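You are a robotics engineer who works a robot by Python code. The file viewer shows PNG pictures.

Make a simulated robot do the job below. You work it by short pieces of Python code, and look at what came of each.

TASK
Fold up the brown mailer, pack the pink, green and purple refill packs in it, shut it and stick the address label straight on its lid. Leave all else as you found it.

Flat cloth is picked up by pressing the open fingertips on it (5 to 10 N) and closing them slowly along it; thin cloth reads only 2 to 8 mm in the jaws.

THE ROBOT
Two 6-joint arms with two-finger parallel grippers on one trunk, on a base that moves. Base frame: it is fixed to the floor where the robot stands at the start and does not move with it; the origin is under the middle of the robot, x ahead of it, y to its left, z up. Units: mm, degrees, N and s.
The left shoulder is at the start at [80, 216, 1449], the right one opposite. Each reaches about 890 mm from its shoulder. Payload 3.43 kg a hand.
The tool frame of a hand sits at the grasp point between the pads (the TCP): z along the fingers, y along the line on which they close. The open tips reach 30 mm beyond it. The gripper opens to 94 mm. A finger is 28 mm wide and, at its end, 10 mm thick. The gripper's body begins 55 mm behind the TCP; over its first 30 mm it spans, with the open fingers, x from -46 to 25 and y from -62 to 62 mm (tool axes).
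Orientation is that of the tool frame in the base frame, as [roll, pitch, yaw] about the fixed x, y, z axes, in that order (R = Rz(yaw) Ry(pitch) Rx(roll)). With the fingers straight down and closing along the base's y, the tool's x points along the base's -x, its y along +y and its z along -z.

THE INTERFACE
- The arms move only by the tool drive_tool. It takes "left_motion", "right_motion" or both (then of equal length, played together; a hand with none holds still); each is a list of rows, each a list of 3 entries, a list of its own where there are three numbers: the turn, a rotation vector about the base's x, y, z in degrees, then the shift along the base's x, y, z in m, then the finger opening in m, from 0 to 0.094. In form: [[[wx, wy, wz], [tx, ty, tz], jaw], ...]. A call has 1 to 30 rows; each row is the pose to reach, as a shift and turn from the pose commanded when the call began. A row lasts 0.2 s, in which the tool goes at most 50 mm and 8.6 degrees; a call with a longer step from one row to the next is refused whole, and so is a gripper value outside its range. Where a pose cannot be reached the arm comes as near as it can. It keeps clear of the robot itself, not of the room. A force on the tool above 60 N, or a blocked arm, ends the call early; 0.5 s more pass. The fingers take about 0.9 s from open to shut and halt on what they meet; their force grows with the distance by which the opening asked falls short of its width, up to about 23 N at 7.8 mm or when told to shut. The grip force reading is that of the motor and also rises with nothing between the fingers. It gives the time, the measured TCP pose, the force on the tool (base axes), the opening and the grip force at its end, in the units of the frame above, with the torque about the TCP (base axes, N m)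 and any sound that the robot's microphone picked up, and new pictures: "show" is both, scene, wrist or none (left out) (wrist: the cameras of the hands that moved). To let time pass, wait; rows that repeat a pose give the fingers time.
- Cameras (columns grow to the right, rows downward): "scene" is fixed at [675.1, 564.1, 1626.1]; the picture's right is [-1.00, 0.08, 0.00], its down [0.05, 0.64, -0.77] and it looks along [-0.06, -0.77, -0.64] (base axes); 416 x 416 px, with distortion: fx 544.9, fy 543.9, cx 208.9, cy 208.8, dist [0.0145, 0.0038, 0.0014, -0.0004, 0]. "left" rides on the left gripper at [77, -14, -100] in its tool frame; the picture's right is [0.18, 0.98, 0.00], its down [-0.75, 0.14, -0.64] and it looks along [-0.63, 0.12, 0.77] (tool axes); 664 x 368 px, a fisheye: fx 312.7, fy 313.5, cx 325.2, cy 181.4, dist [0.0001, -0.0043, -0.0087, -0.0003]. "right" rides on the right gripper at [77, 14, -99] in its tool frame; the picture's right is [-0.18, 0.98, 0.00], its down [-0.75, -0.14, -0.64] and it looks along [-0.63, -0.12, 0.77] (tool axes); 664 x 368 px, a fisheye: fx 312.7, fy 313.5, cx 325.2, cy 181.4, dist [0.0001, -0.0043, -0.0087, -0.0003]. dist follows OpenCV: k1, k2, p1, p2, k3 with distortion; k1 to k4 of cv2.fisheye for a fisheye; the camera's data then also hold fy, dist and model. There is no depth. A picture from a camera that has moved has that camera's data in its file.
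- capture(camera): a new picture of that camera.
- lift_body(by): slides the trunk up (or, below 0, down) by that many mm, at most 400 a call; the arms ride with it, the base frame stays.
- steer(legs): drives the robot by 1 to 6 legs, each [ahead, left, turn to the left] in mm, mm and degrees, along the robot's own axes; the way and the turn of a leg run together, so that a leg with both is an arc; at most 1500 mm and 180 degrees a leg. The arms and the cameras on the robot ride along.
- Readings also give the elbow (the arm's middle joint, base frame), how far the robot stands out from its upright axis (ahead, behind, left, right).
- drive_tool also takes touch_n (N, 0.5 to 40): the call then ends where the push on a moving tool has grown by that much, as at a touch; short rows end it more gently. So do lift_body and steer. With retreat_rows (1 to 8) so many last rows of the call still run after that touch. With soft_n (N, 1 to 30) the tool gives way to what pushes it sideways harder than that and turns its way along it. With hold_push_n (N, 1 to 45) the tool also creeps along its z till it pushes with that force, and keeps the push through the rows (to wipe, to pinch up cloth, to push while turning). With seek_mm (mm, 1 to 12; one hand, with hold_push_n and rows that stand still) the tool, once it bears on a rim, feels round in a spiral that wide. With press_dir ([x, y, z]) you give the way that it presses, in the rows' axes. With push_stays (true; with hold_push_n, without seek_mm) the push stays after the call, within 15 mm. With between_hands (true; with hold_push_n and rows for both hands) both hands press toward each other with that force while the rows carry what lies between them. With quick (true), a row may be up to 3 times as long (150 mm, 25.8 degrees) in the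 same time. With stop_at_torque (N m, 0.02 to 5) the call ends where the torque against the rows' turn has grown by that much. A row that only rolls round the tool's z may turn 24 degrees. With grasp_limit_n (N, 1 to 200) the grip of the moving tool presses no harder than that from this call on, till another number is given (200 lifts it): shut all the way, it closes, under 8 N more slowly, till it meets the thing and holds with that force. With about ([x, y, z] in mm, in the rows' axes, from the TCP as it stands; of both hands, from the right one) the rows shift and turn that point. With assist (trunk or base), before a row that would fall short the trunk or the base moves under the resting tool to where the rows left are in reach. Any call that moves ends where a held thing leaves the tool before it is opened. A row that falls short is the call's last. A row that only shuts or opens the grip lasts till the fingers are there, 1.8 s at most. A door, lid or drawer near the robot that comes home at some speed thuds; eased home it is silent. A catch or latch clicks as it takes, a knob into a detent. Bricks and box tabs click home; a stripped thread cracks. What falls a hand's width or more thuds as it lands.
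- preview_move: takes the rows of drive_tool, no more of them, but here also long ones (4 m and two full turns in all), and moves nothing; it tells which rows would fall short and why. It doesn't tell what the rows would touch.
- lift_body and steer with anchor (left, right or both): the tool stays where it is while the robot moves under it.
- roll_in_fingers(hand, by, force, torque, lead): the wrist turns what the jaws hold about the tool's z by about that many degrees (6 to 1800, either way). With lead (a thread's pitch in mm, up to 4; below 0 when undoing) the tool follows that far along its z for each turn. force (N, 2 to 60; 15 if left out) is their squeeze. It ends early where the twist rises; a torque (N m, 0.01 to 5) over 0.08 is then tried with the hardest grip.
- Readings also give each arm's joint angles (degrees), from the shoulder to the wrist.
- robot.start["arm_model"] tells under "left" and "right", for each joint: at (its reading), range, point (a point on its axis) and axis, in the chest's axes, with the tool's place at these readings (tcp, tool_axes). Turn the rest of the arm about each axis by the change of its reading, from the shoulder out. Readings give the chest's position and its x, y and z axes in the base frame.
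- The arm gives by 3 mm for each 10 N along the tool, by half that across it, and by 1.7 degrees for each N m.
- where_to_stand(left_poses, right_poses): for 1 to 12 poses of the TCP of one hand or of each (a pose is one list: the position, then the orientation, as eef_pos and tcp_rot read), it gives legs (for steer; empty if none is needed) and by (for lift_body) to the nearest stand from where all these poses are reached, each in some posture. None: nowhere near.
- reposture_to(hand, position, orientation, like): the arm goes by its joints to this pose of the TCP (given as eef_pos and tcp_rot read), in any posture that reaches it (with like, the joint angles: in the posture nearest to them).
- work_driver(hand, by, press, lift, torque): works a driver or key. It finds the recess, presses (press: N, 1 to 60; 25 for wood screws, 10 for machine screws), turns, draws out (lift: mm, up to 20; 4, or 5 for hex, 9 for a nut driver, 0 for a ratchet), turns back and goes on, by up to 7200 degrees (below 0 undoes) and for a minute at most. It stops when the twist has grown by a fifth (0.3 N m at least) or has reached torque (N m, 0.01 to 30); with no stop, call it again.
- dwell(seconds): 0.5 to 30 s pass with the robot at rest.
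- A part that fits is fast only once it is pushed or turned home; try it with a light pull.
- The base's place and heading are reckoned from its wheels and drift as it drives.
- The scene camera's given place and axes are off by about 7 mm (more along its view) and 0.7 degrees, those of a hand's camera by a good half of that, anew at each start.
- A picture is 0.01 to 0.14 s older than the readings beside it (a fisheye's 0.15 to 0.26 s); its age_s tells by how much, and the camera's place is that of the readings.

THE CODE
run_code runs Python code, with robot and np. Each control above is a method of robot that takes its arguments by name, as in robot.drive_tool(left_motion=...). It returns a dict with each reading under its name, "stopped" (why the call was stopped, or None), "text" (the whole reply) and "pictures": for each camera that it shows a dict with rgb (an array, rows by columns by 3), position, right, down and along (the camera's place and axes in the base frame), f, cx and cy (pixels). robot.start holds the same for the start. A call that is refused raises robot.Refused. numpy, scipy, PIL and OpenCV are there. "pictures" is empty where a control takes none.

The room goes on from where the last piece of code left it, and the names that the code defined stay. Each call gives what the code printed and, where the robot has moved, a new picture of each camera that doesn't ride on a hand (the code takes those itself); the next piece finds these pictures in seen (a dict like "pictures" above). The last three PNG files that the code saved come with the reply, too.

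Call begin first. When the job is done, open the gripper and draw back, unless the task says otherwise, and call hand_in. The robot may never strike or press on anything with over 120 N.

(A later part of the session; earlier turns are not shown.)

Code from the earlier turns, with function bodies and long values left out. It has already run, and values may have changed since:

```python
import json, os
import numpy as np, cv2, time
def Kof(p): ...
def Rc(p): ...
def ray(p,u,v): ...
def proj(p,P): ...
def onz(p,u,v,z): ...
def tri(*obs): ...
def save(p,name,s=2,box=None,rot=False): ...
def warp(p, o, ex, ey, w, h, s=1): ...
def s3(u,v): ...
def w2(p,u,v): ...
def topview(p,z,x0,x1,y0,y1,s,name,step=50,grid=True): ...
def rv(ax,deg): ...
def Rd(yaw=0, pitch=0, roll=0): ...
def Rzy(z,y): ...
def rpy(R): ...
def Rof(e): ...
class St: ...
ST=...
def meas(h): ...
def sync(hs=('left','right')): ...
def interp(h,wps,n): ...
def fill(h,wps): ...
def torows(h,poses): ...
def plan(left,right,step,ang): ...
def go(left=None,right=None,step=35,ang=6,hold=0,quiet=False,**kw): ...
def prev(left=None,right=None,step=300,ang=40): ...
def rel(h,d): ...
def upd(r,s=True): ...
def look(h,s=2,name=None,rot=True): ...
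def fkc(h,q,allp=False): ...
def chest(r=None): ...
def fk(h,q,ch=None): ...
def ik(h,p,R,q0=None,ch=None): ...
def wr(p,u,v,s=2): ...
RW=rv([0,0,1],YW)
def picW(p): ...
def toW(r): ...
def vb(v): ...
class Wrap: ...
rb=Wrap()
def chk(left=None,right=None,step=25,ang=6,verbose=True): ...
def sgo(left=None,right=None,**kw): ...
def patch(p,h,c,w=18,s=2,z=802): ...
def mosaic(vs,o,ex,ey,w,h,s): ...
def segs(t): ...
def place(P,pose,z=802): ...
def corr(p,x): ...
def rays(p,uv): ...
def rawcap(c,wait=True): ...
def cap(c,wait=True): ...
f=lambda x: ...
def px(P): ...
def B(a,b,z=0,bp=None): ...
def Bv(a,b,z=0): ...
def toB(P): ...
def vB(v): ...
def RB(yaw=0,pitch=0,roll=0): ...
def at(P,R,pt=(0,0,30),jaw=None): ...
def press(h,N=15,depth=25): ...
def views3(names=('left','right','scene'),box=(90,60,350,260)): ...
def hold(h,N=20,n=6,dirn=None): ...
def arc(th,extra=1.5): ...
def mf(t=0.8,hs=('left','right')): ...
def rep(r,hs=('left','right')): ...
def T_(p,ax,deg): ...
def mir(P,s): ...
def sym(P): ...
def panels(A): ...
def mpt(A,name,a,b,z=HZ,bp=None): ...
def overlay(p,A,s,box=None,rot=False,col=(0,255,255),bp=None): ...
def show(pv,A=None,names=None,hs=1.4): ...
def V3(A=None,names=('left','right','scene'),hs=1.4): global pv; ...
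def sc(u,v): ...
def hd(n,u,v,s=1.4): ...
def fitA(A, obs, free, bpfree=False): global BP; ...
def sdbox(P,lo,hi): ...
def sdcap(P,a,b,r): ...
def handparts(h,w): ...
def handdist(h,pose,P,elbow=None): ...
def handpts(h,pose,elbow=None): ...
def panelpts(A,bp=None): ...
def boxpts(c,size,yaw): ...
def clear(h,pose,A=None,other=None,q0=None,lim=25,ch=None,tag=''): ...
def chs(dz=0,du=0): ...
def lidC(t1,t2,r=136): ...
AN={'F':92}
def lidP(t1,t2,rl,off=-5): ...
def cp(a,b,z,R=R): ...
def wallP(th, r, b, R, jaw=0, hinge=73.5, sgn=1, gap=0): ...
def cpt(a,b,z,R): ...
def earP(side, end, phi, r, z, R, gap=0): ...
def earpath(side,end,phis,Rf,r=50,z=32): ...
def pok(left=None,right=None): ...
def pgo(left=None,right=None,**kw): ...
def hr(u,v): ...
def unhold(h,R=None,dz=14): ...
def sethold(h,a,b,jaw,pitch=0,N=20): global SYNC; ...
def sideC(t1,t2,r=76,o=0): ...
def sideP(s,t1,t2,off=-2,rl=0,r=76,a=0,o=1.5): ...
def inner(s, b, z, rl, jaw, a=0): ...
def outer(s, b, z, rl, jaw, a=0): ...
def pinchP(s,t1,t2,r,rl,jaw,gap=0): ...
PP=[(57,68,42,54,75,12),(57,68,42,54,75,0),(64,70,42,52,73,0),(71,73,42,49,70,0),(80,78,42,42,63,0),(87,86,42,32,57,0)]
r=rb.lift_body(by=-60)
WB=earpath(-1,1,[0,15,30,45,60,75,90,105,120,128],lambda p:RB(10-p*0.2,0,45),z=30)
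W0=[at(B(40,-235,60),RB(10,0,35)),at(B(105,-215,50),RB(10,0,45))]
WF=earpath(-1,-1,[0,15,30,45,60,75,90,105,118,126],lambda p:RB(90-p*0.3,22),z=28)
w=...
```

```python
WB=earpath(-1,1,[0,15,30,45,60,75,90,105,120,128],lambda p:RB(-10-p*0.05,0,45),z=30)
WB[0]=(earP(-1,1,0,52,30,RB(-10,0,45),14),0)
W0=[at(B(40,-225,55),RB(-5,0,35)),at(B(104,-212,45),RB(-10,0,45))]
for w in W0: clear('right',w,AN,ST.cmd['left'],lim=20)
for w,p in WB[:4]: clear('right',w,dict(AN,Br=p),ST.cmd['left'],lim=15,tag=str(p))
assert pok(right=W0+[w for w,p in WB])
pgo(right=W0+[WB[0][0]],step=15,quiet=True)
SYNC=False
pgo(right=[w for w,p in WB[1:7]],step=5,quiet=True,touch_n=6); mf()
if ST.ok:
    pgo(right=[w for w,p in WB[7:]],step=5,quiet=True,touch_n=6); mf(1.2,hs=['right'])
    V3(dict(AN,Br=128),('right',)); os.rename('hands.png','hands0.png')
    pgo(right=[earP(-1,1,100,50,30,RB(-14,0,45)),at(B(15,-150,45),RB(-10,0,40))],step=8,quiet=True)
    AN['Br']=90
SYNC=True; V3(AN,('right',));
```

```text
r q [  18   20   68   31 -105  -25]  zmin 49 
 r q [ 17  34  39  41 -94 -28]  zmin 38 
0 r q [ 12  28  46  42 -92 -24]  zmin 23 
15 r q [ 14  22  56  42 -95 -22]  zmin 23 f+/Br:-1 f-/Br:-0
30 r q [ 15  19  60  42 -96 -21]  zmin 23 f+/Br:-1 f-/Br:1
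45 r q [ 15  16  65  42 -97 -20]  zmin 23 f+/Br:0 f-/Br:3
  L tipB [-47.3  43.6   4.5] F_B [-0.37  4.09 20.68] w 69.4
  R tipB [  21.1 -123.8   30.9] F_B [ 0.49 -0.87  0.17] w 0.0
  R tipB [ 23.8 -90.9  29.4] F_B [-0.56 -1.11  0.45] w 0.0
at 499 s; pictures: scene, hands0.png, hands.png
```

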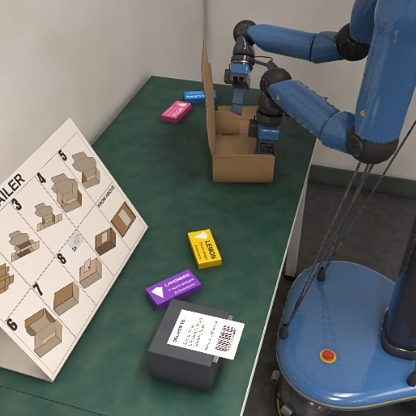

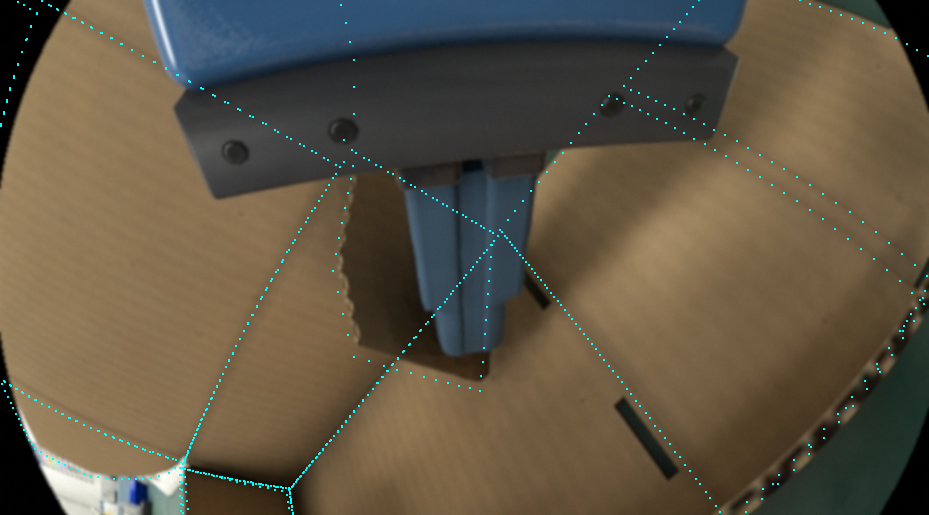

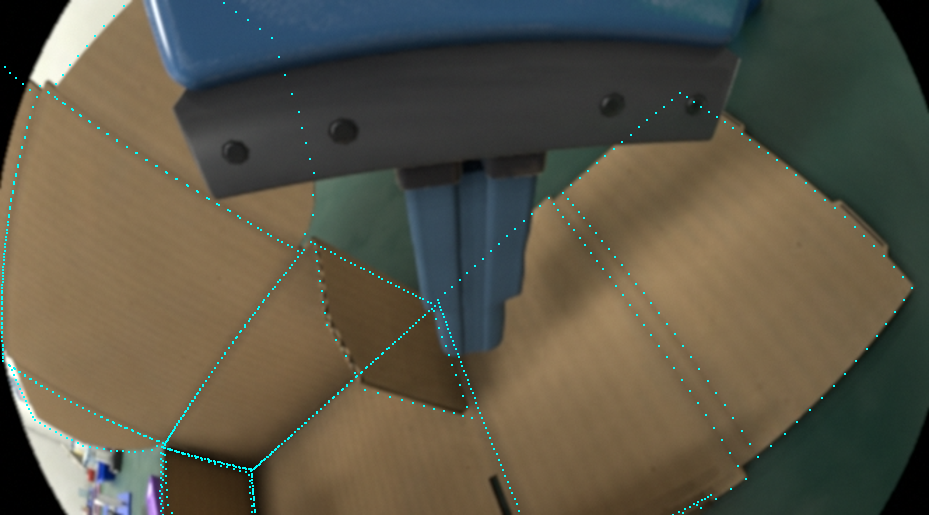

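```python
AN['Br']=90.5
W=[at(B(0,-185,55),RB(0,0,25)),at(B(-20,-225,50),RB(60,15)),at(B(-55,-222,45),RB(90,20)),at(B(-105,-215,45),RB(90,22)),at(B(-104,-170,35),RB(90,22))]
for w in W: clear('right',w,AN,ST.cmd['left'],lim=20)
assert pok(right=W+[w for w,p in WF])
pgo(right=W+[WF[0][0]],step=20,quiet=True)
SYNC=False
pgo(right=[w for w,p in WF[1:7]],step=5,quiet=True,touch_n=6); mf()
if ST.ok:
    pgo(right=[w for w,p in WF[7:]],step=5,quiet=True,touch_n=6); mf(1.2,hs=['right'])
    pgo(right=[earP(-1,-1,100,50,28,RB(60,22)),at(B(-15,-150,45),RB(70,20))],step=8,quiet=True)
    AN['Fr']=90; SYNC=True; sync(['right'])
    pgo(right=[at(B(-10,-165,95),RB(40,15)),at(B(-5,-120,100),RB(10,12),jaw=94)],step=15,hold=3,quiet=True)
SYNC=True; V3(AN,('right','scene'),2);
```

```text
r q [  12    9   88   23 -108  -23]  zmin 51 
 r q [  15    2   98   15 -100  -88]  zmin 46 
 r q [  18    3   95   17 -109 -120]  zmin 40 
 r q [  23   -3  101   18 -112 -125]  zmin 40 
 r q [  17   -7  104   19 -108 -119]  zmin 30 
  L tipB [-47.3  43.3   4.5] F_B [-0.11  3.3  20.39] w 69.4
  R tipB [ -24.  -130.7   27. ] F_B [-0.64 -1.03 -0.24] w 0.0
  R tipB [-25.8 -95.5  27.6] F_B [ 1.08 -0.8   0.1 ] w 0.0
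at 520 s; pictures: scene, hands.png, scene.png
```

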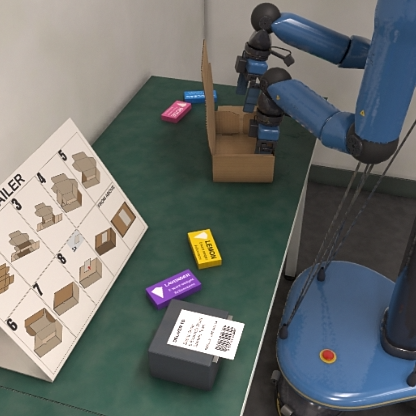

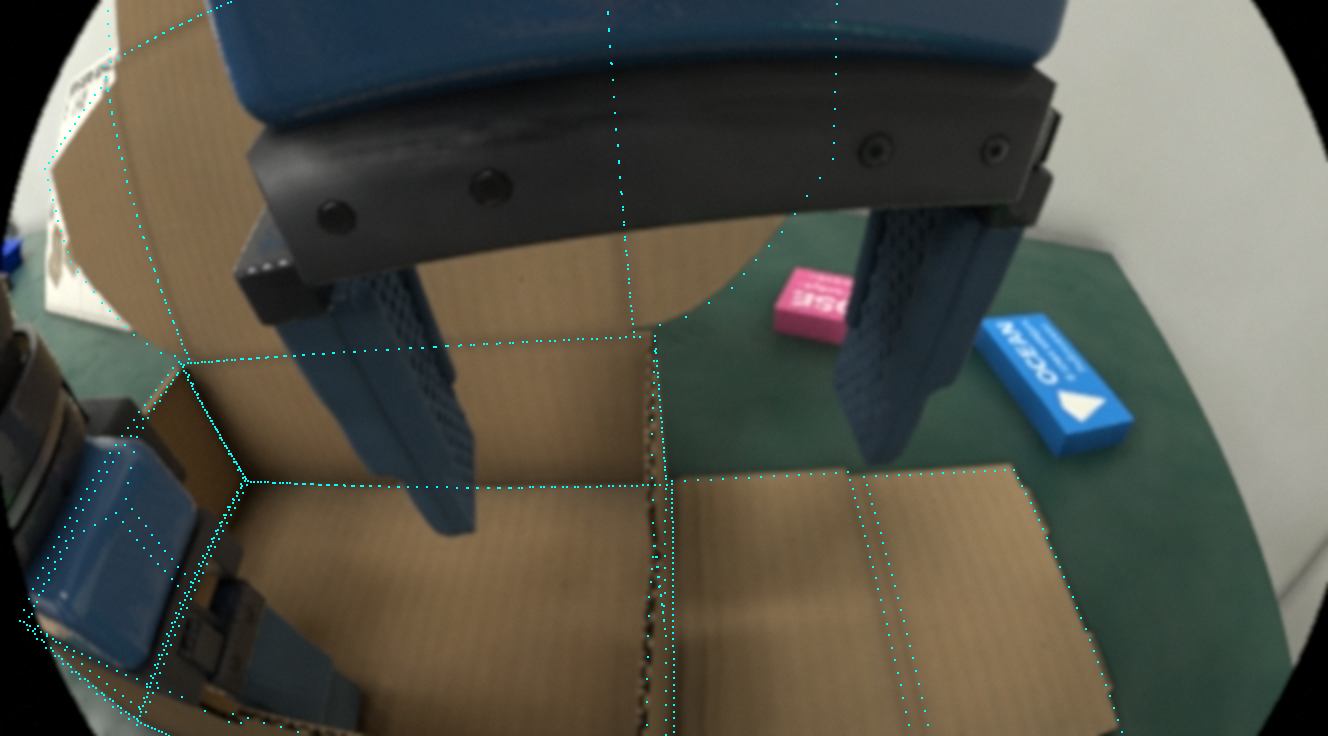

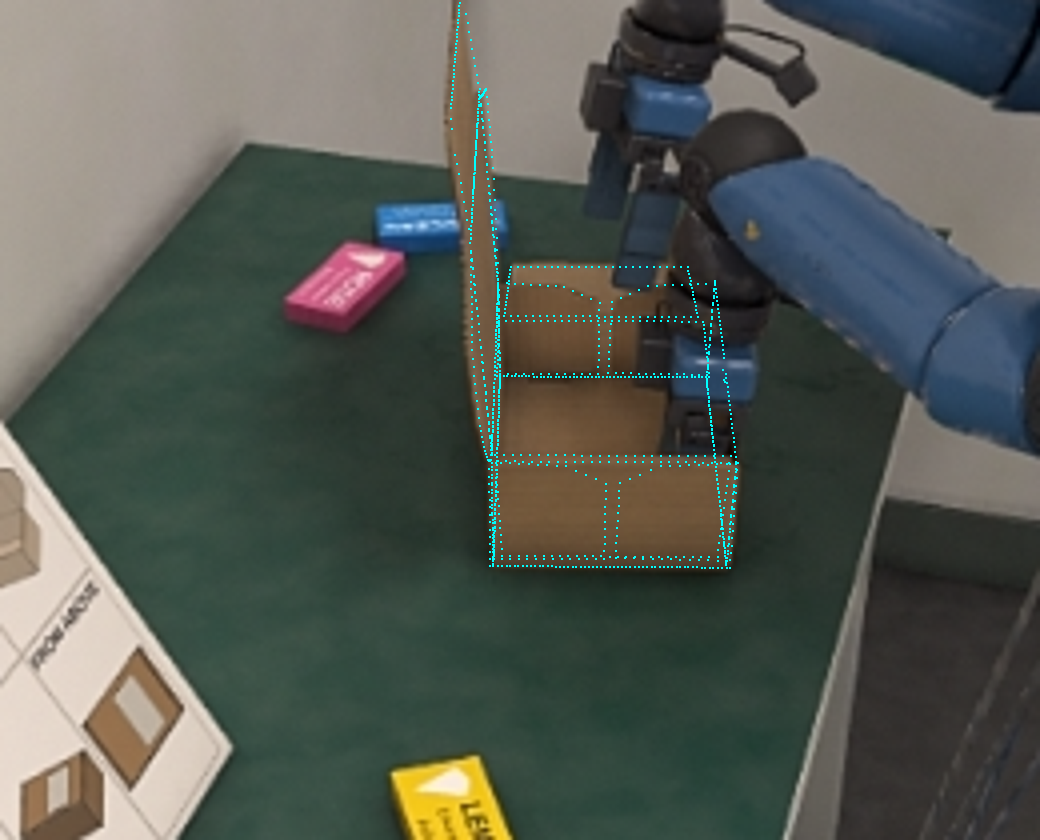

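```python
AN.update(Fr=91,Br=91)
P1=[(0,3),(0,7),(2,13),(7,21),(14,28),(20,33),(26,38),(32,42)]
P2=[(37,44,73,0),(43,46,65,0),(50,47,55,3),(57,50,48,8),(65,55,46,14),(73,60,45,17),(81,66,45,20)]
for dz in (0,35):
  for t in [(0,0,76,0),(32,42,76,0),(43,46,65,0),(57,50,48,8)]: clear('right',sideP(-1,t[0],t[1],-1,t[3],t[2])[:2]+(0,),dict(AN,Sr=t[0],Ir=t[1]),ST.cmd['left'],lim=15,ch=chs(dz))
  for t in PP[::2]: clear('right',pinchP(-1,*t),dict(AN,Sr=t[0],Ir=t[1]),ST.cmd['left'],lim=15,ch=chs(dz))
```

```text
r q [ 12  10  81   0 -91 -28]  zmin -0 f+/Ir:-3
 r q [   3    7  106    0 -114  -19]  zmin 121 f+/Ir:-1
 r q [  -1    6  109    0 -115  -15]  zmin 126 f+/Ir:-1
 r q [  -1    6  107    9 -115  -12]  zmin 118 f+/Ir:0
 r q [  20   16   70   47 -115  -26] IKERR 5 zmin 48 
 r q [  17   14   74   46 -114  -23]  zmin 45 f+/Ir:0
 r q [  10    8   87   40 -111  -16]  zmin 54 f+/Ir:0
 r q [ 12  11  73   0 -84 -28]  zmin -0 f+/Ir:-3
 r q [   3    6  102    0 -108  -19]  zmin 121 f+/Ir:-1
 r q [  -1    5  104    0 -109  -15]  zmin 126 f+/Ir:-1
 r q [  -1    4  103    8 -109  -13]  zmin 118 f+/Ir:0
 r q [  20   18   61   44 -111  -32]  zmin 48 
 r q [  17   15   66   44 -109  -29]  zmin 45 f+/Ir:0
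 r q [  10    9   80   39 -106  -21]  zmin 54 f+/Ir:0
at 520 s; pictures: none, as the robot has not moved
```

```python
pgo(right=[at(B(0,-200,95),RB(0,8),jaw=0),at(B(0,-294,40),RB())],step=25,quiet=True)
unhold('left',RB())
r=rb.lift_body(by=35); upd(r)
pgo(right=[at(B(0,-294,25),RB())],left=[at(B(-49,45,30),RB())],step=15,quiet=True)
pgo(right=[at(B(0,-294,8),RB())],quiet=True)
go(right=[at(B(0,-294,-6),RB())],step=1.5,touch_n=2.5,quiet=True); z0=toB(meas('right')[0])[2]-30
sethold('left',-49,45,70,6.5,22)
SYNC=False; sync(['right'])
for b in (290,288,286.5,285,283.5,282,280.5):
    go(right=[at(B(0,-b,z0-0.6),RB())],step=2,quiet=True); r=mf(0.6,hs=['right'])
    if vB(RW.T@np.array(r['right_mean force']))[1]<-4: break
print(b,z0); V3(AN,('right',),1.4);
```

```text
L p [ 658.2 -411.6  877.3] tipB [-48.   43.7  47.3] F_B [-0.4  0.1 -0.2] w 70.0 g 0.1 q [-39  -2   0  98   0 -96  55]
 R p [ 800.2 -721.9  902.9] tipB [   1.5 -294.    72.9] F_B [ 0.2 -0.2 -0.6] w 0.2 g 18.1 q [ 13  10   0  88   0 -98 -29]
 R p [ 797.5 -722.9  828.7] tipB [  -1.3 -294.2   -1.3] F_B [ 0.4 -0.8  1.5] w 0.2 g 17.7 q [ 13  11   0  73   0 -85 -29]
 STOPPED: stopped in row 9 (right hand): the force on the tool changed by as much as was asked; the commanded pose now l
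 L p [ 658.  -409.5  832.4] tipB [-47.5  45.7   2.4] F_B [-0.6  4.1 14.1] w 70.0 g 0.0 q [-38  -2   0  89   0 -88  54]
 | left_still pressing with: 14
 L p [ 655.1 -410.1  833.4] tipB [-47.4  46.    3.6] F_B [-0.4  5.4 22.7] w 70.0 g 0.1 q [-42  -4   0  92  -5 -85  58]
 | left_still pressing with: 22
  R tipB [  -1.3 -292.6   -1. ] F_B [-2.29 -4.11  5.58] w 0.2
290 -1.299999999999958
at 538 s; pictures: scene, hands.png
```

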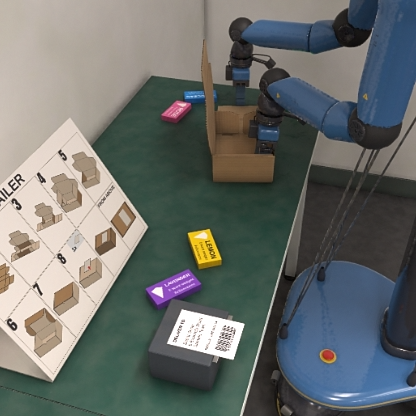

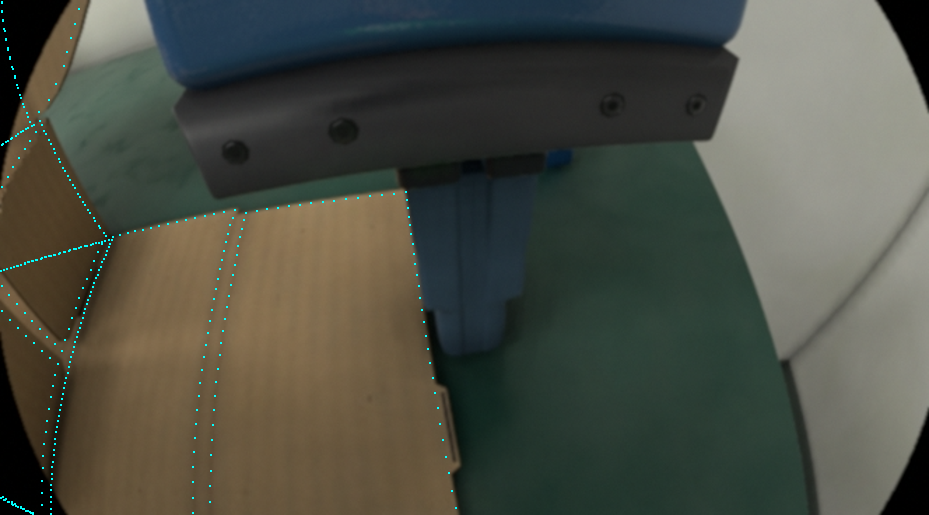

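```python
zc=z0+0.7
for b in (290,288,286.5,285,283.5,282,280.5):
    go(right=[at(B(0,-b,zc),RB())],step=2,quiet=True); r=mf(0.6,hs=['right']); f=vB(RW.T@np.array(r['right_mean force']))
    if -f[1]-max(f[2],0)*0.7>3.3: break
print(b); bc=-toB(meas('right')[0])[1]; V3(AN,('right',),1.4);
```

```text
R tipB [  -0.4 -290.1   -0.2] F_B [ 0.26 -0.48  0.67] w 0.2
  R tipB [  -0.6 -288.2   -0.3] F_B [-2.17  0.34  3.76] w 0.2
  R tipB [  -0.9 -288.     0.2] F_B [-1.   -1.18  2.69] w 0.2
  R tipB [   0.4 -288.5    0.5] F_B [-1.16 -3.12  3.43] w 0.2
  R tipB [   0.3 -288.3    0.5] F_B [-1.66 -5.79  2.93] w 0.2
283.5
at 545 s; pictures: scene, hands.png
```

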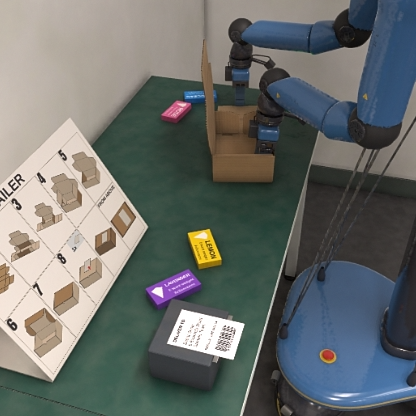

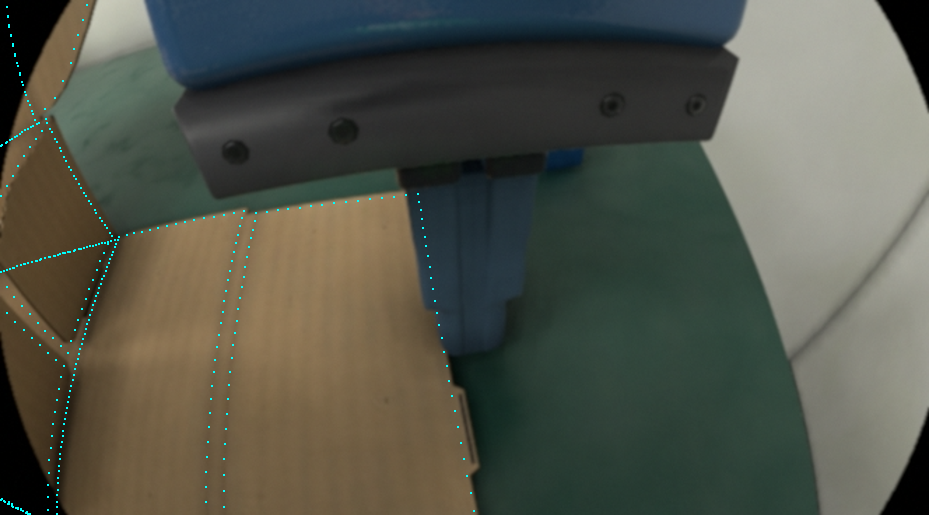

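```python
pgo(right=[sideP(-1,*t,-3) for t in P1[:5]],step=5,quiet=True); mf(hs=['right'])
pgo(right=[sideP(-1,*t,-2) for t in P1[5:]],step=5,quiet=True); mf(hs=['right'])
V3(dict(AN,Sr=32,Ir=42),('right','scene'));
```

```text
R tipB [   0.1 -263.9   71.7] F_B [-0.01 -2.91  0.64] w 0.2
  R tipB [  -0.2 -217.7  118.4] F_B [ 0.48 -1.91  0.66] w 0.2
at 555 s; pictures: scene, hands.png, scene.png
```

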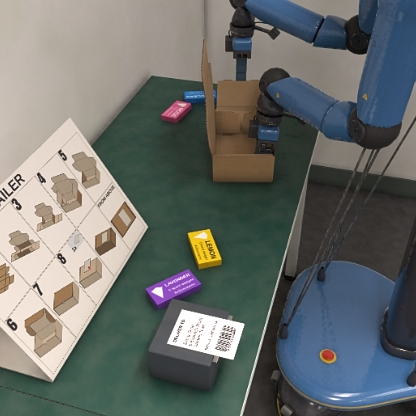

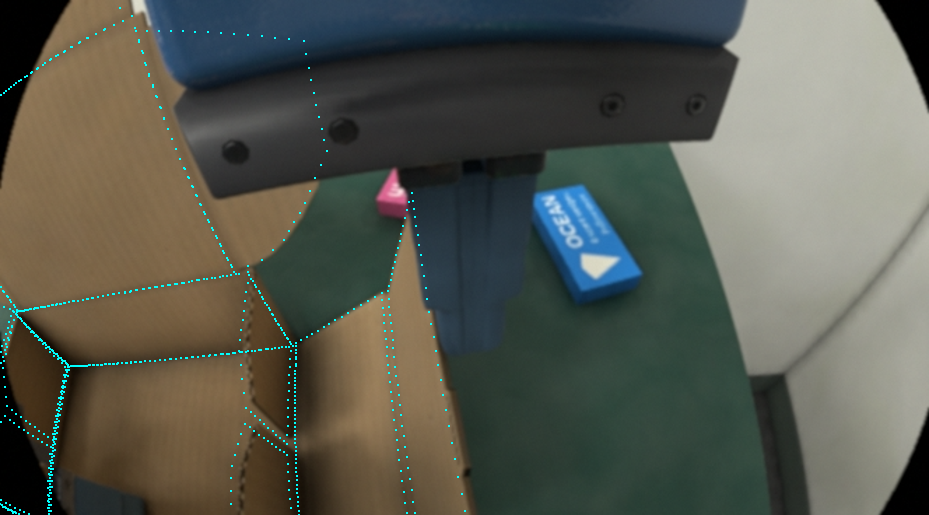

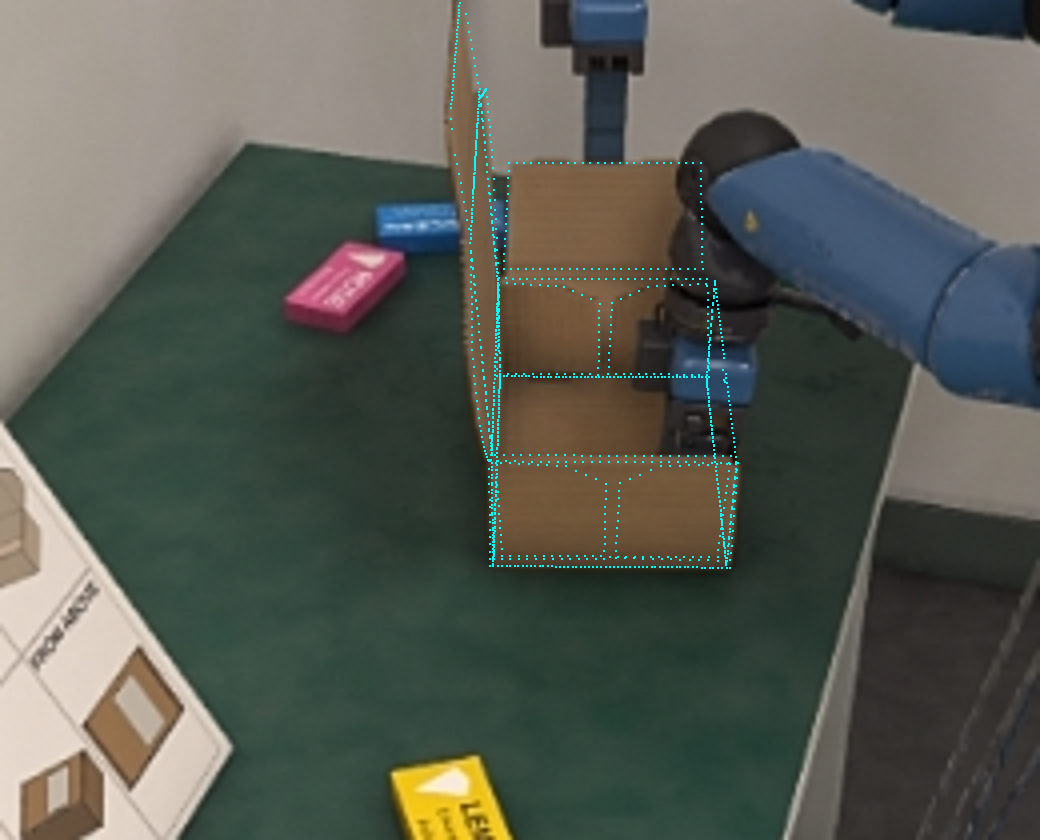

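```python
WW=[sideP(-1,t[0],t[1],-1,t[3],t[2]) for t in P2]+[sideP(-1,*t,0,22,70) for t in [(70,89),(78,87)]]
clear('right',WW[-1],dict(AN,Sr=78,Ir=87),ST.cmd['left'],lim=20)
pgo(right=WW,step=5,ang=3,quiet=True,touch_n=8); mf(hs=['right'])
V3(dict(AN,Sr=75,Ir=92),('right',)); os.rename('hands.png','hands0.png')
if ST.ok:
    pgo(right=[inner(-1,90,118,22,0),inner(-1,125,135,25,0),inner(-1,165,140,30,0)],step=6,ang=3,quiet=True)
SYNC=True; sync(['right'])
pgo(right=[inner(-1,165,145,40,80)],step=6,ang=3,hold=3,quiet=True)
AN.update(Sr=52,Ir=68); V3(AN,('right','scene'));
```

```text
r q [  -5    3   99   22 -105   -5]  zmin 97 f+/Ir:-1 f-/Ir:-3
  R tipB [ -1.3 -71.1  98.9] F_B [ 0.51 -0.12  1.47] w 0.2
right hand would fall short: row 1 (row 1: joint 5 at its end (1 is at the shoulder); short by 30.0 mm and 8.0 degrees; the last pose is in reach with the trunk moved by 50.0 mm; with assist the robot looks for a place from which the rows are in reach)
Traceback (most recent call last):
  File "code80", line 9, in <module>
    pgo(right=[inner(-1,165,145,40,80)],step=6,ang=3,hold=3,quiet=True)
    ~~~^^^^^^^^^^^^^^^^^^^^^^^^^^^^^^^^^^^^^^^^^^^^^^^^^^^^^^^^^^^^^^^^
  File "code47", line 11, in pgo
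    if not pok(left,right): raise RuntimeError('preview short')
                            ^^^^^^^^^^^^^^^^^^^^^^^^^^^^^^^^^^^
RuntimeError: preview short
at 568 s; pictures: scene, hands0.png
```

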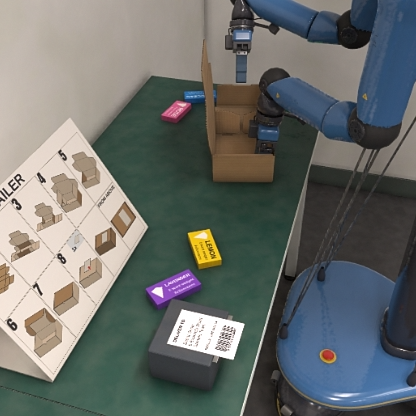

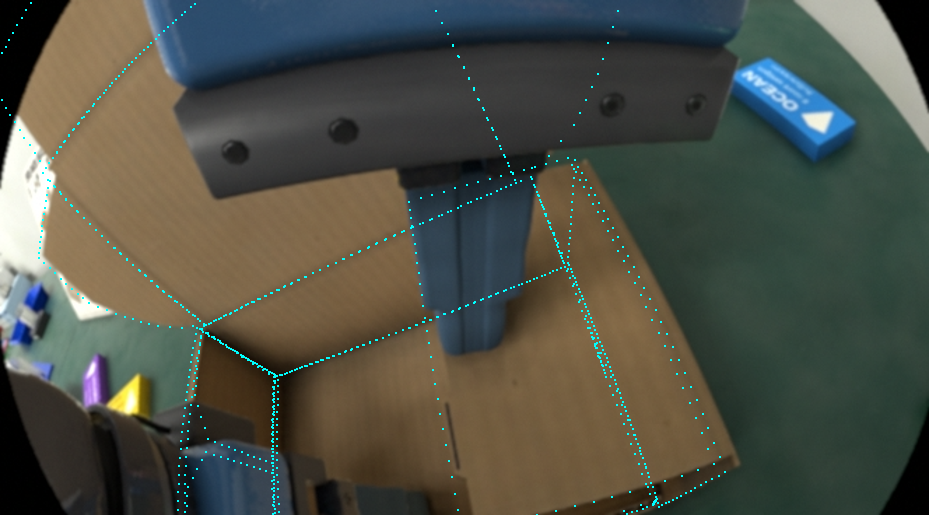

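```python
def inner(s,b,z,rl,jaw,a=0,pt=0): return at(B(a,s*b,z),RB(0,pt,-s*rl),(0,-s*jaw/2,30),jaw)
def outer(s,b,z,rl,jaw,a=0,pt=0): return at(B(a,s*b,z),RB(0,pt,-s*rl),(0,s*jaw/2,30),jaw)
def pinchP(s,t1,t2,r,rl,jaw,gap=0,pt=0):
    b,z=sideC(t1,t2,r,1.5+gap); return inner(s,b,z,rl,jaw,0,pt)
AN.update(Sr=52,Ir=68)
w=inner(-1,175,125,45,75,0,12); clear('right',w,AN,ST.cmd['left'])
pgo(right=[inner(-1,175,135,33,0,0,12),w],step=6,ang=3,hold=3,quiet=True)
V3(AN,('right','scene'));
```

```text
r q [  23   14   75   42 -109  -38]  zmin 63
at 572 s; pictures: scene, hands.png, scene.png
```

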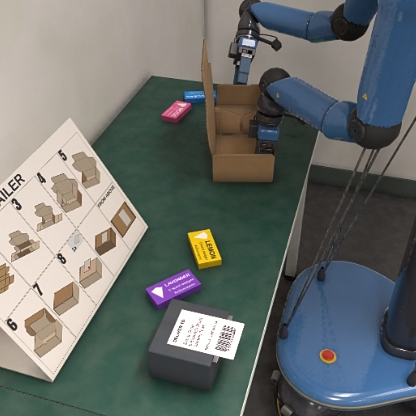

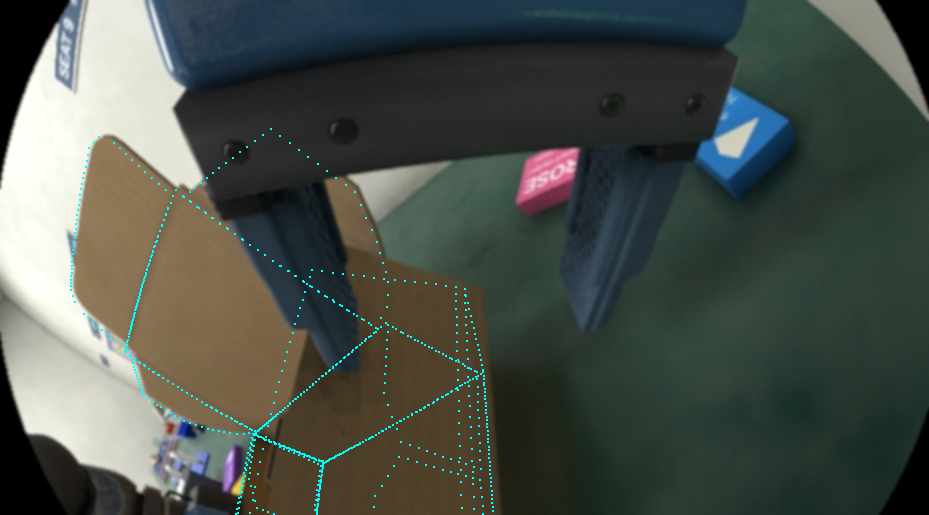

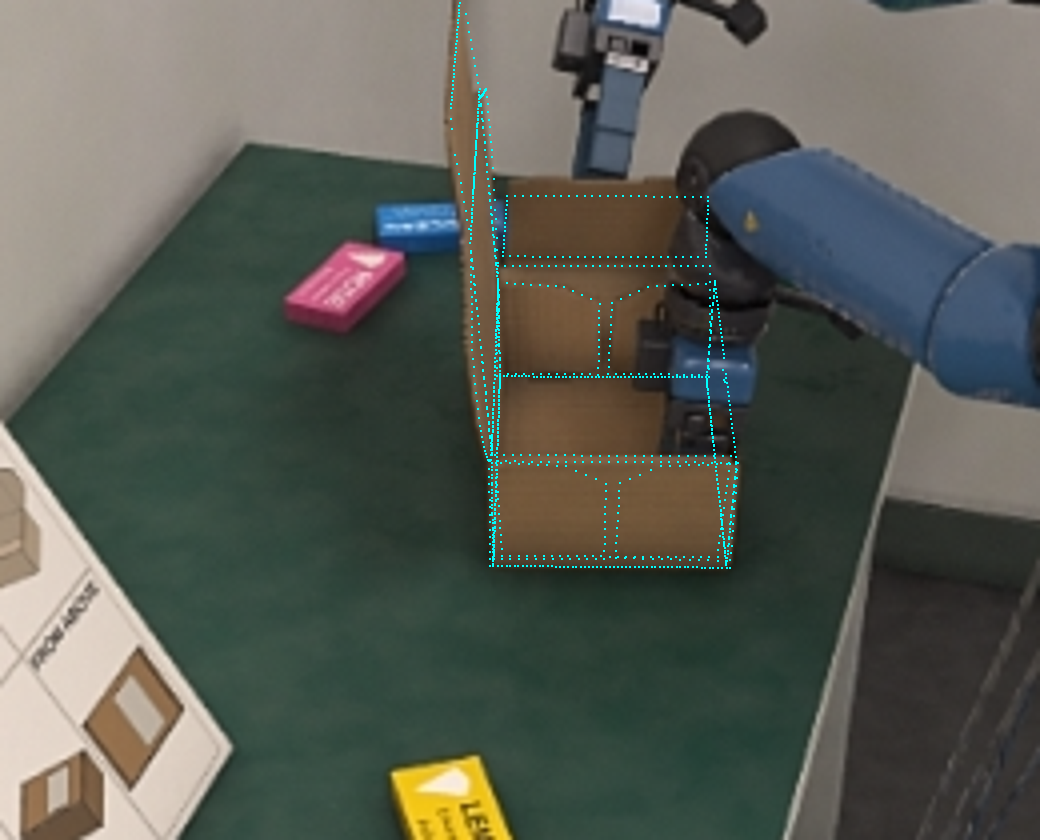

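```python
fitA(AN,[('Sr',(75.5,-194,0),hd('right',484,288)),('Ir',(-68,-277,0),(68,-277,0),sc(600,180)),('Ir',(-68,-277,0),(68,-277,0),hd('right',300,365))],['Sr','Ir'])
s0,i0=AN['Sr'],AN['Ir']
PR=[(s0,i0,42,52,75,10,8),(s0,i0,42,52,75,0,8),(57,68,42,52,75,0,6),(64,70,42,51,73,0,4),(71,73,42,49,70,0,2),(80,78,42,42,63,0,0),(86,86,42,32,58,0,0)]
for t in PR:
    w=pinchP(-1,*t); print(np.round(toB(w[0]+w[1]@np.array([0,-w[2]/2,30]))),end=''); clear('right',w,dict(AN,Sr=t[0],Ir=t[1]),ST.cmd['left'],lim=20)
pgo(right=[pinchP(-1,*PR[0])],step=10,hold=2,quiet=True)
SYNC=False
pgo(right=[pinchP(-1,*t) for t in PR[1:]],step=4,ang=2.5,quiet=True,touch_n=8); mf()
V3(dict(AN,Sr=86,Ir=86),('right','scene'));
```

```text
{'Sr': 45.6, 'Ir': 62.7} [ 716.5 -440.1   16.2] res [-0.2  0.6 -0.   0.1]
[   8. -216.   50.] r q [  23   18   61   44 -108  -40]  zmin 40 
[   8. -206.   47.] r q [  22   17   62   45 -107  -40]  zmin 37 f+/Ir:-3
[   6. -181.   51.] r q [  19   15   66   45 -108  -35]  zmin 42 f+/Ir:-1
[   4. -166.   54.] r q [  17   13   70   45 -108  -31]  zmin 45 f+/Ir:-1
[   2. -151.   56.] r q [  15   12   73   44 -108  -27]  zmin 48 f+/Ir:-0
[   0. -134.   60.] r q [  10    9   80   39 -106  -20]  zmin 54 f+/Ir:0
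[   0. -124.   62.] r q [   4    5   88   31 -104  -15]  zmin 57 f-/Sr:4 f+/Ir:0
  L tipB [-47.6  44.1   4.9] F_B [-0.49  3.53 22.55] w 70.0
  R tipB [   0.2 -100.9   77.1] F_B [ 0.   -0.38  1.05] w 58.9
at 581 s; pictures: scene, hands.png, scene.png
```

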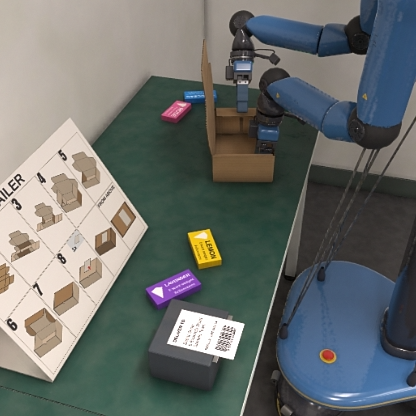

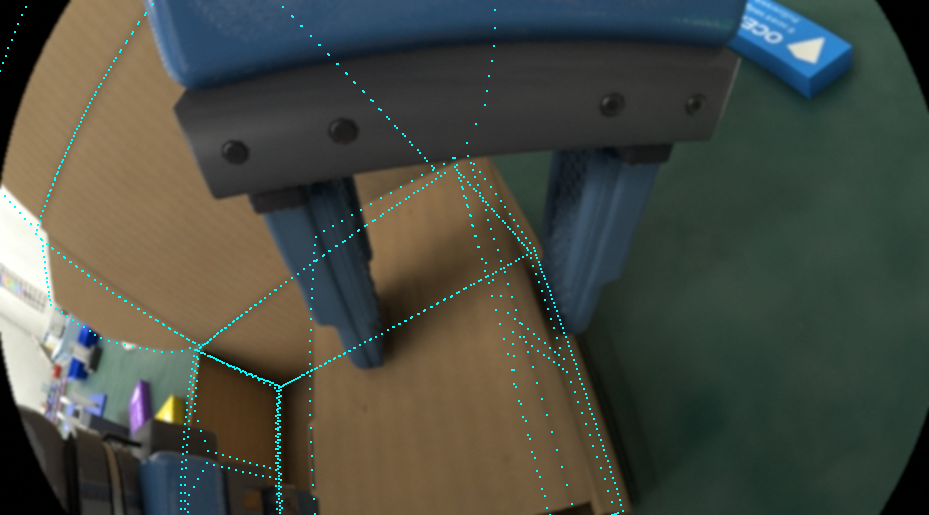

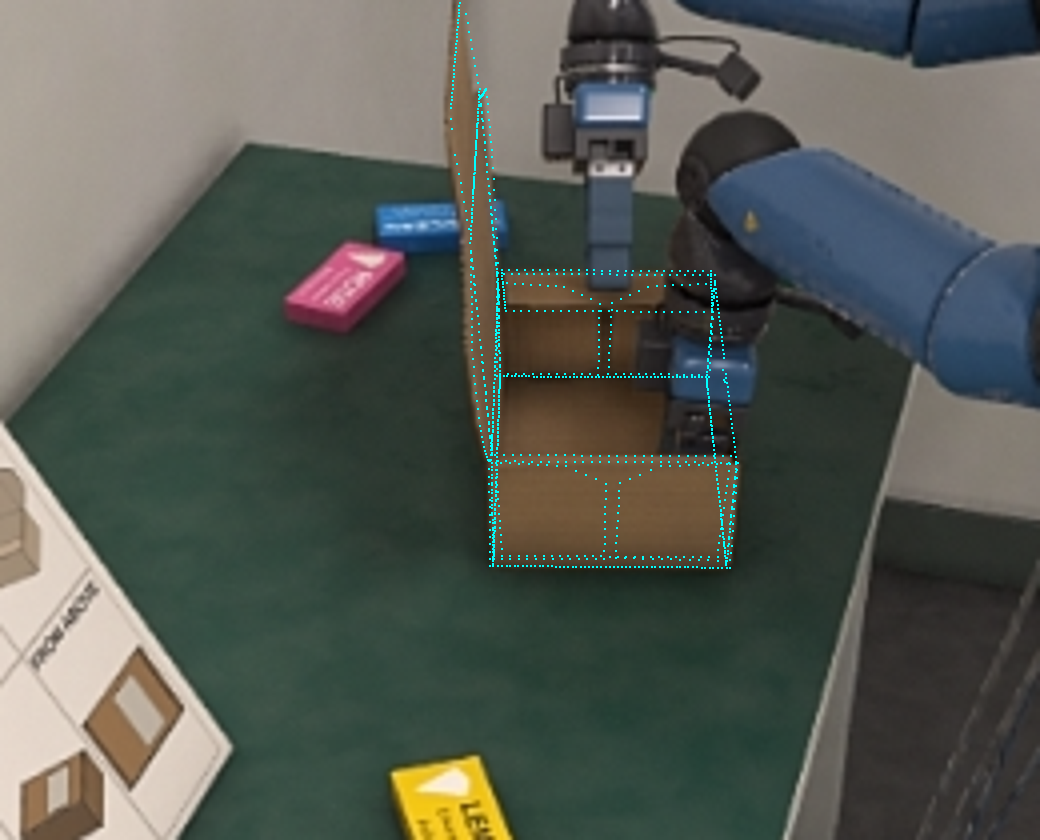

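```python
pgo(right=[outer(-1,119,60,26,57),outer(-1,118,55,16,55)],step=3,ang=2,quiet=True,touch_n=8); mf(hs=['right'])
if ST.ok:
    pgo(right=[outer(-1,118.5,46,7,51),outer(-1,119,38,0,47)],step=3,ang=2,quiet=True,touch_n=8); mf(hs=['right'])
if ST.ok:
  for jaw,z in [(42,33),(37,28),(33,22),(31,15),(30,9)]:
    r=go(right=[(outer(-1,119.5,z,0,jaw)[0],RB(),ST.jaw['right']),outer(-1,119.5,z,0,jaw)],step=3,hold=2,quiet=True); rep(r,['right']); 
    if not ST.ok or np.linalg.norm(r['right_contact_force'])>12: break
V3(dict(AN,Sr=90,Ir=165),('right',));
```

```text
R tipB [ -0.4 -92.8  63.2] F_B [ 0.18 -0.46  1.26] w 55.6
 R p [ 743.2 -533.   869. ] tipB [ -0.3 -96.4  39. ] F_B [-0.4  0.8  2.4] w 47.0 g 1.7 q [-15   2   0  92   0 -94  -1]
 STOPPED: stopped in row 9 (right hand): the force on the tool changed by as much as was asked; the commanded pose now l
 | left_still pressing with: 22
  R tipB [ -0.4 -96.3  39. ] F_B [ 0.01 -0.76  1.63] w 47.4
at 589 s; pictures: scene, hands.png
```

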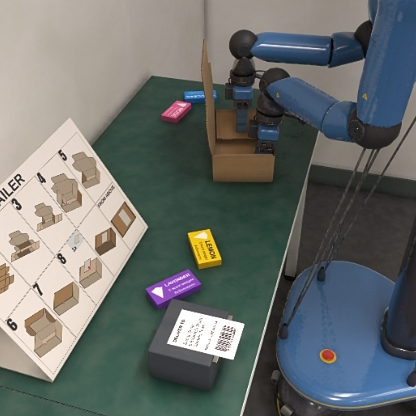

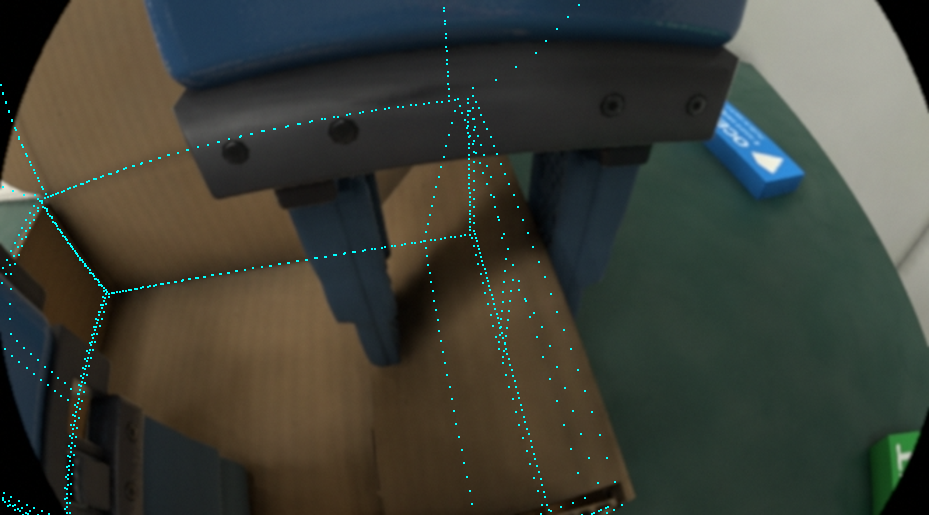

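```python
sync(['right']); ok=True
for jaw,z in [(43,33),(39,28),(35,22),(35,15),(35,9)]:
    r=go(right=[(outer(-1,121.5,z,0,jaw)[0],RB(),ST.jaw['right']),outer(-1,121.5,z,0,jaw)],step=3,hold=2,quiet=True); rep(r,['right']); 
    if not ST.ok or np.linalg.norm(r['right_contact_force'])>12: ok=False; break
if ok:
  for jaw,bc,z in [(22,109,9),(12,111.5,10),(0,114,11)]:
    r=go(right=[at(B(0,-bc,z),RB(),jaw=jaw)],step=4,hold=4,quiet=True); rep(r,['right']); 
    if not ST.ok or np.linalg.norm(r['right_contact_force'])>20 or r['right_width']<14: break
V3(dict(AN,Sr=90,Ir=180),('right',));
```

```text
R p [ 744.3 -535.9  862.9] tipB [ -0.3 -99.7  32.9] F_B [-0.1  1.8  1. ] w 43.6 g 1.0 q [-14   2   0  91   0 -93  -2]
 | left_still pressing with: 22
 R p [ 743.8 -538.   856.2] tipB [  -1.2 -101.5   26.2] F_B [-0.3  2.4  0.4] w 38.8 g 0.3 q [-14   2   0  90   0 -92  -2]
 | left_still pressing with: 22
 R p [ 746.5 -539.3  849.4] tipB [   0.9 -103.4   19.4] F_B [-0.4  1.9 -0.2] w 35.2 g 1.0 q [-14   2   0  88   0 -91  -2]
 | left_still pressing with: 22
 R p [ 745.2 -538.9  844.3] tipB [  -0.3 -102.7   14.3] F_B [0.  0.6 1.3] w 35.1 g 0.8 q [-14   2   0  87   0 -90  -2]
 | left_still pressing with: 22
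 R p [ 745.2 -539.1  838.1] tipB [  -0.4 -102.8    8.1] F_B [1.6 0.4 1.4] w 35.3 g 1.1 q [-14   2   0  86   0 -89  -2]
 | left_still pressing with: 22
 R p [ 747.3 -543.   839.9] tipB [   0.7 -106.9    9.9] F_B [-1.4  2.   3.8] w 26.9 g 13.7 q [-13   3   0  86   1 -89  -4]
 | left_still pressing with: 22
 R p [ 747.5 -547.   840.6] tipB [  -0.3 -110.7   10.6] F_B [-0.9 -0.4  4.6] w 18.7 g 19.3 q [-12   2   0  86   1 -89  -4]
 | left_still pressing with: 22
 R p [ 747.9 -548.   839.6] tipB [  -0.2 -112.     9.6] F_B [0.1 2.9 1.3] w 17.2 g 16.9 q [-12   2   0  86   1 -89  -4]
 | left_still pressing with: 22
at 601 s; pictures: scene, hands.png
```

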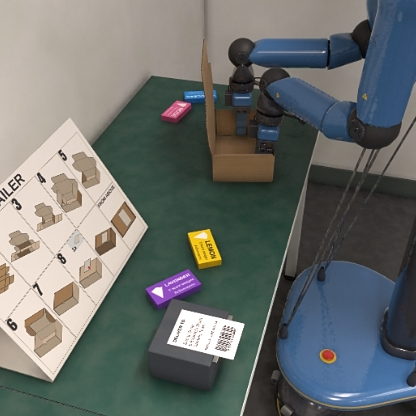

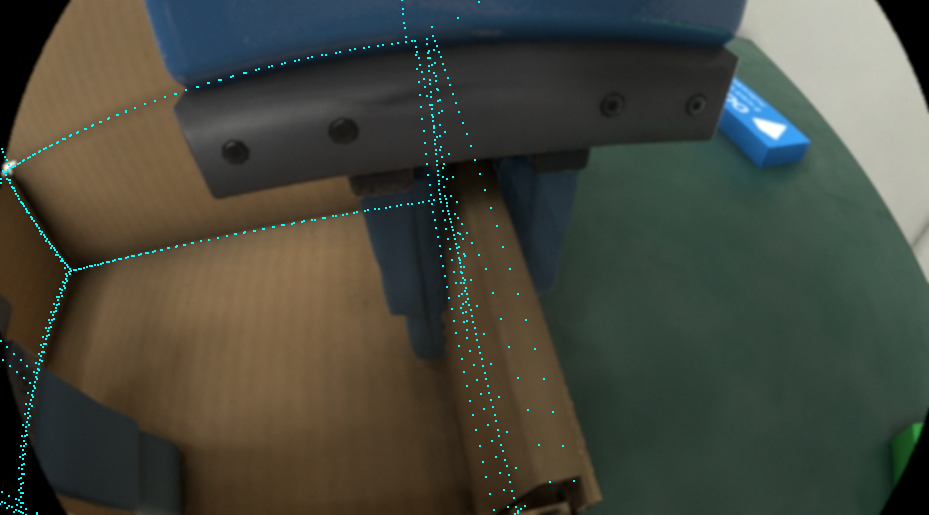

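```python
for bc,z in [(116,13),(118,13.5),(115,11),(117,14),(115,11.5)]:
    r=go(right=[at(B(0,-bc,z),RB(),jaw=0)],step=2,hold=3,quiet=True); rep(r,['right'])
    if r['right_width']<13.6 or np.linalg.norm(r['right_contact_force'])>22: break
```

```text
R p [ 748.7 -549.5  839.6] tipB [   0.1 -113.7    9.6] F_B [ 1.   5.8 -3.7] w 15.8 g 14.5 q [-12   2   0  86   0 -89  -4]
 | left_still pressing with: 22
 R p [ 747.5 -550.5  841.7] tipB [  -1.2 -114.7   11.7] F_B [ 1.   8.  -3.2] w 12.8 g 22.9 q [-12   2   0  86   0 -89  -4]
 | left_still pressing with: 22
at 604 s; pictures: scene
```

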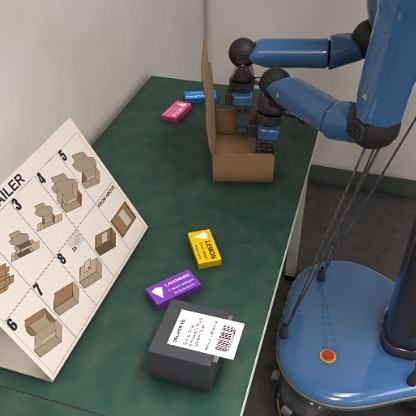

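```python
r=go(right=[at(B(0,-115,11.5),RB(),jaw=0)],step=2,hold=3,quiet=True); rep(r,['right'])
for jaw in (20,34,60):
    r=go(right=[at(B(0,-114.5,11.5),RB(),jaw=jaw)],hold=3,quiet=True); rep(r,['right'])
sync(['right'])
r=pgo(right=[at(B(0,-105,60),RB())],step=8,quiet=True); rep(r,['right'])
AN.update(Sr=90,Ir=180); V3(AN,('right','scene'),2);
```

```text
R p [ 747.5 -550.5  841.6] tipB [  -1.3 -114.7   11.6] F_B [-3.1  2.3  3.8] w 12.8 g 23.0 q [-12   2   0  86   0 -89  -4]
 | left_still pressing with: 22
 R p [ 748.8 -550.1  840.3] tipB [   0.  -114.6   10.3] F_B [ 0.1 -0.1 -0.6] w 20.2 g 0.1 q [-12   2   0  86   0 -89  -4]
 | left_still pressing with: 22
 | heard: click, click
 R p [ 748.8 -549.7  840.1] tipB [   0.3 -114.3   10.1] F_B [-0.5 -0.6  0.2] w 34.1 g 0.0 q [-12   2   0  86   0 -89  -3]
 | left_still pressing with: 22
 R p [ 748.8 -549.6  841.6] tipB [   0.3 -114.2   11.6] F_B [-0.4  0.8  0.2] w 60.3 g 0.0 q [-12   2   0  86   0 -89  -3]
 | left_still pressing with: 22
 R p [ 745.2 -540.8  889.2] tipB [  -0.7 -104.6   59.2] F_B [ 0.2  0.3 -0.3] w 60.3 g 0.3 q [-14   2   0  96   0 -98  -3]
 | left_still pressing with: 22
at 612 s; pictures: scene, hands.png, scene.png
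```

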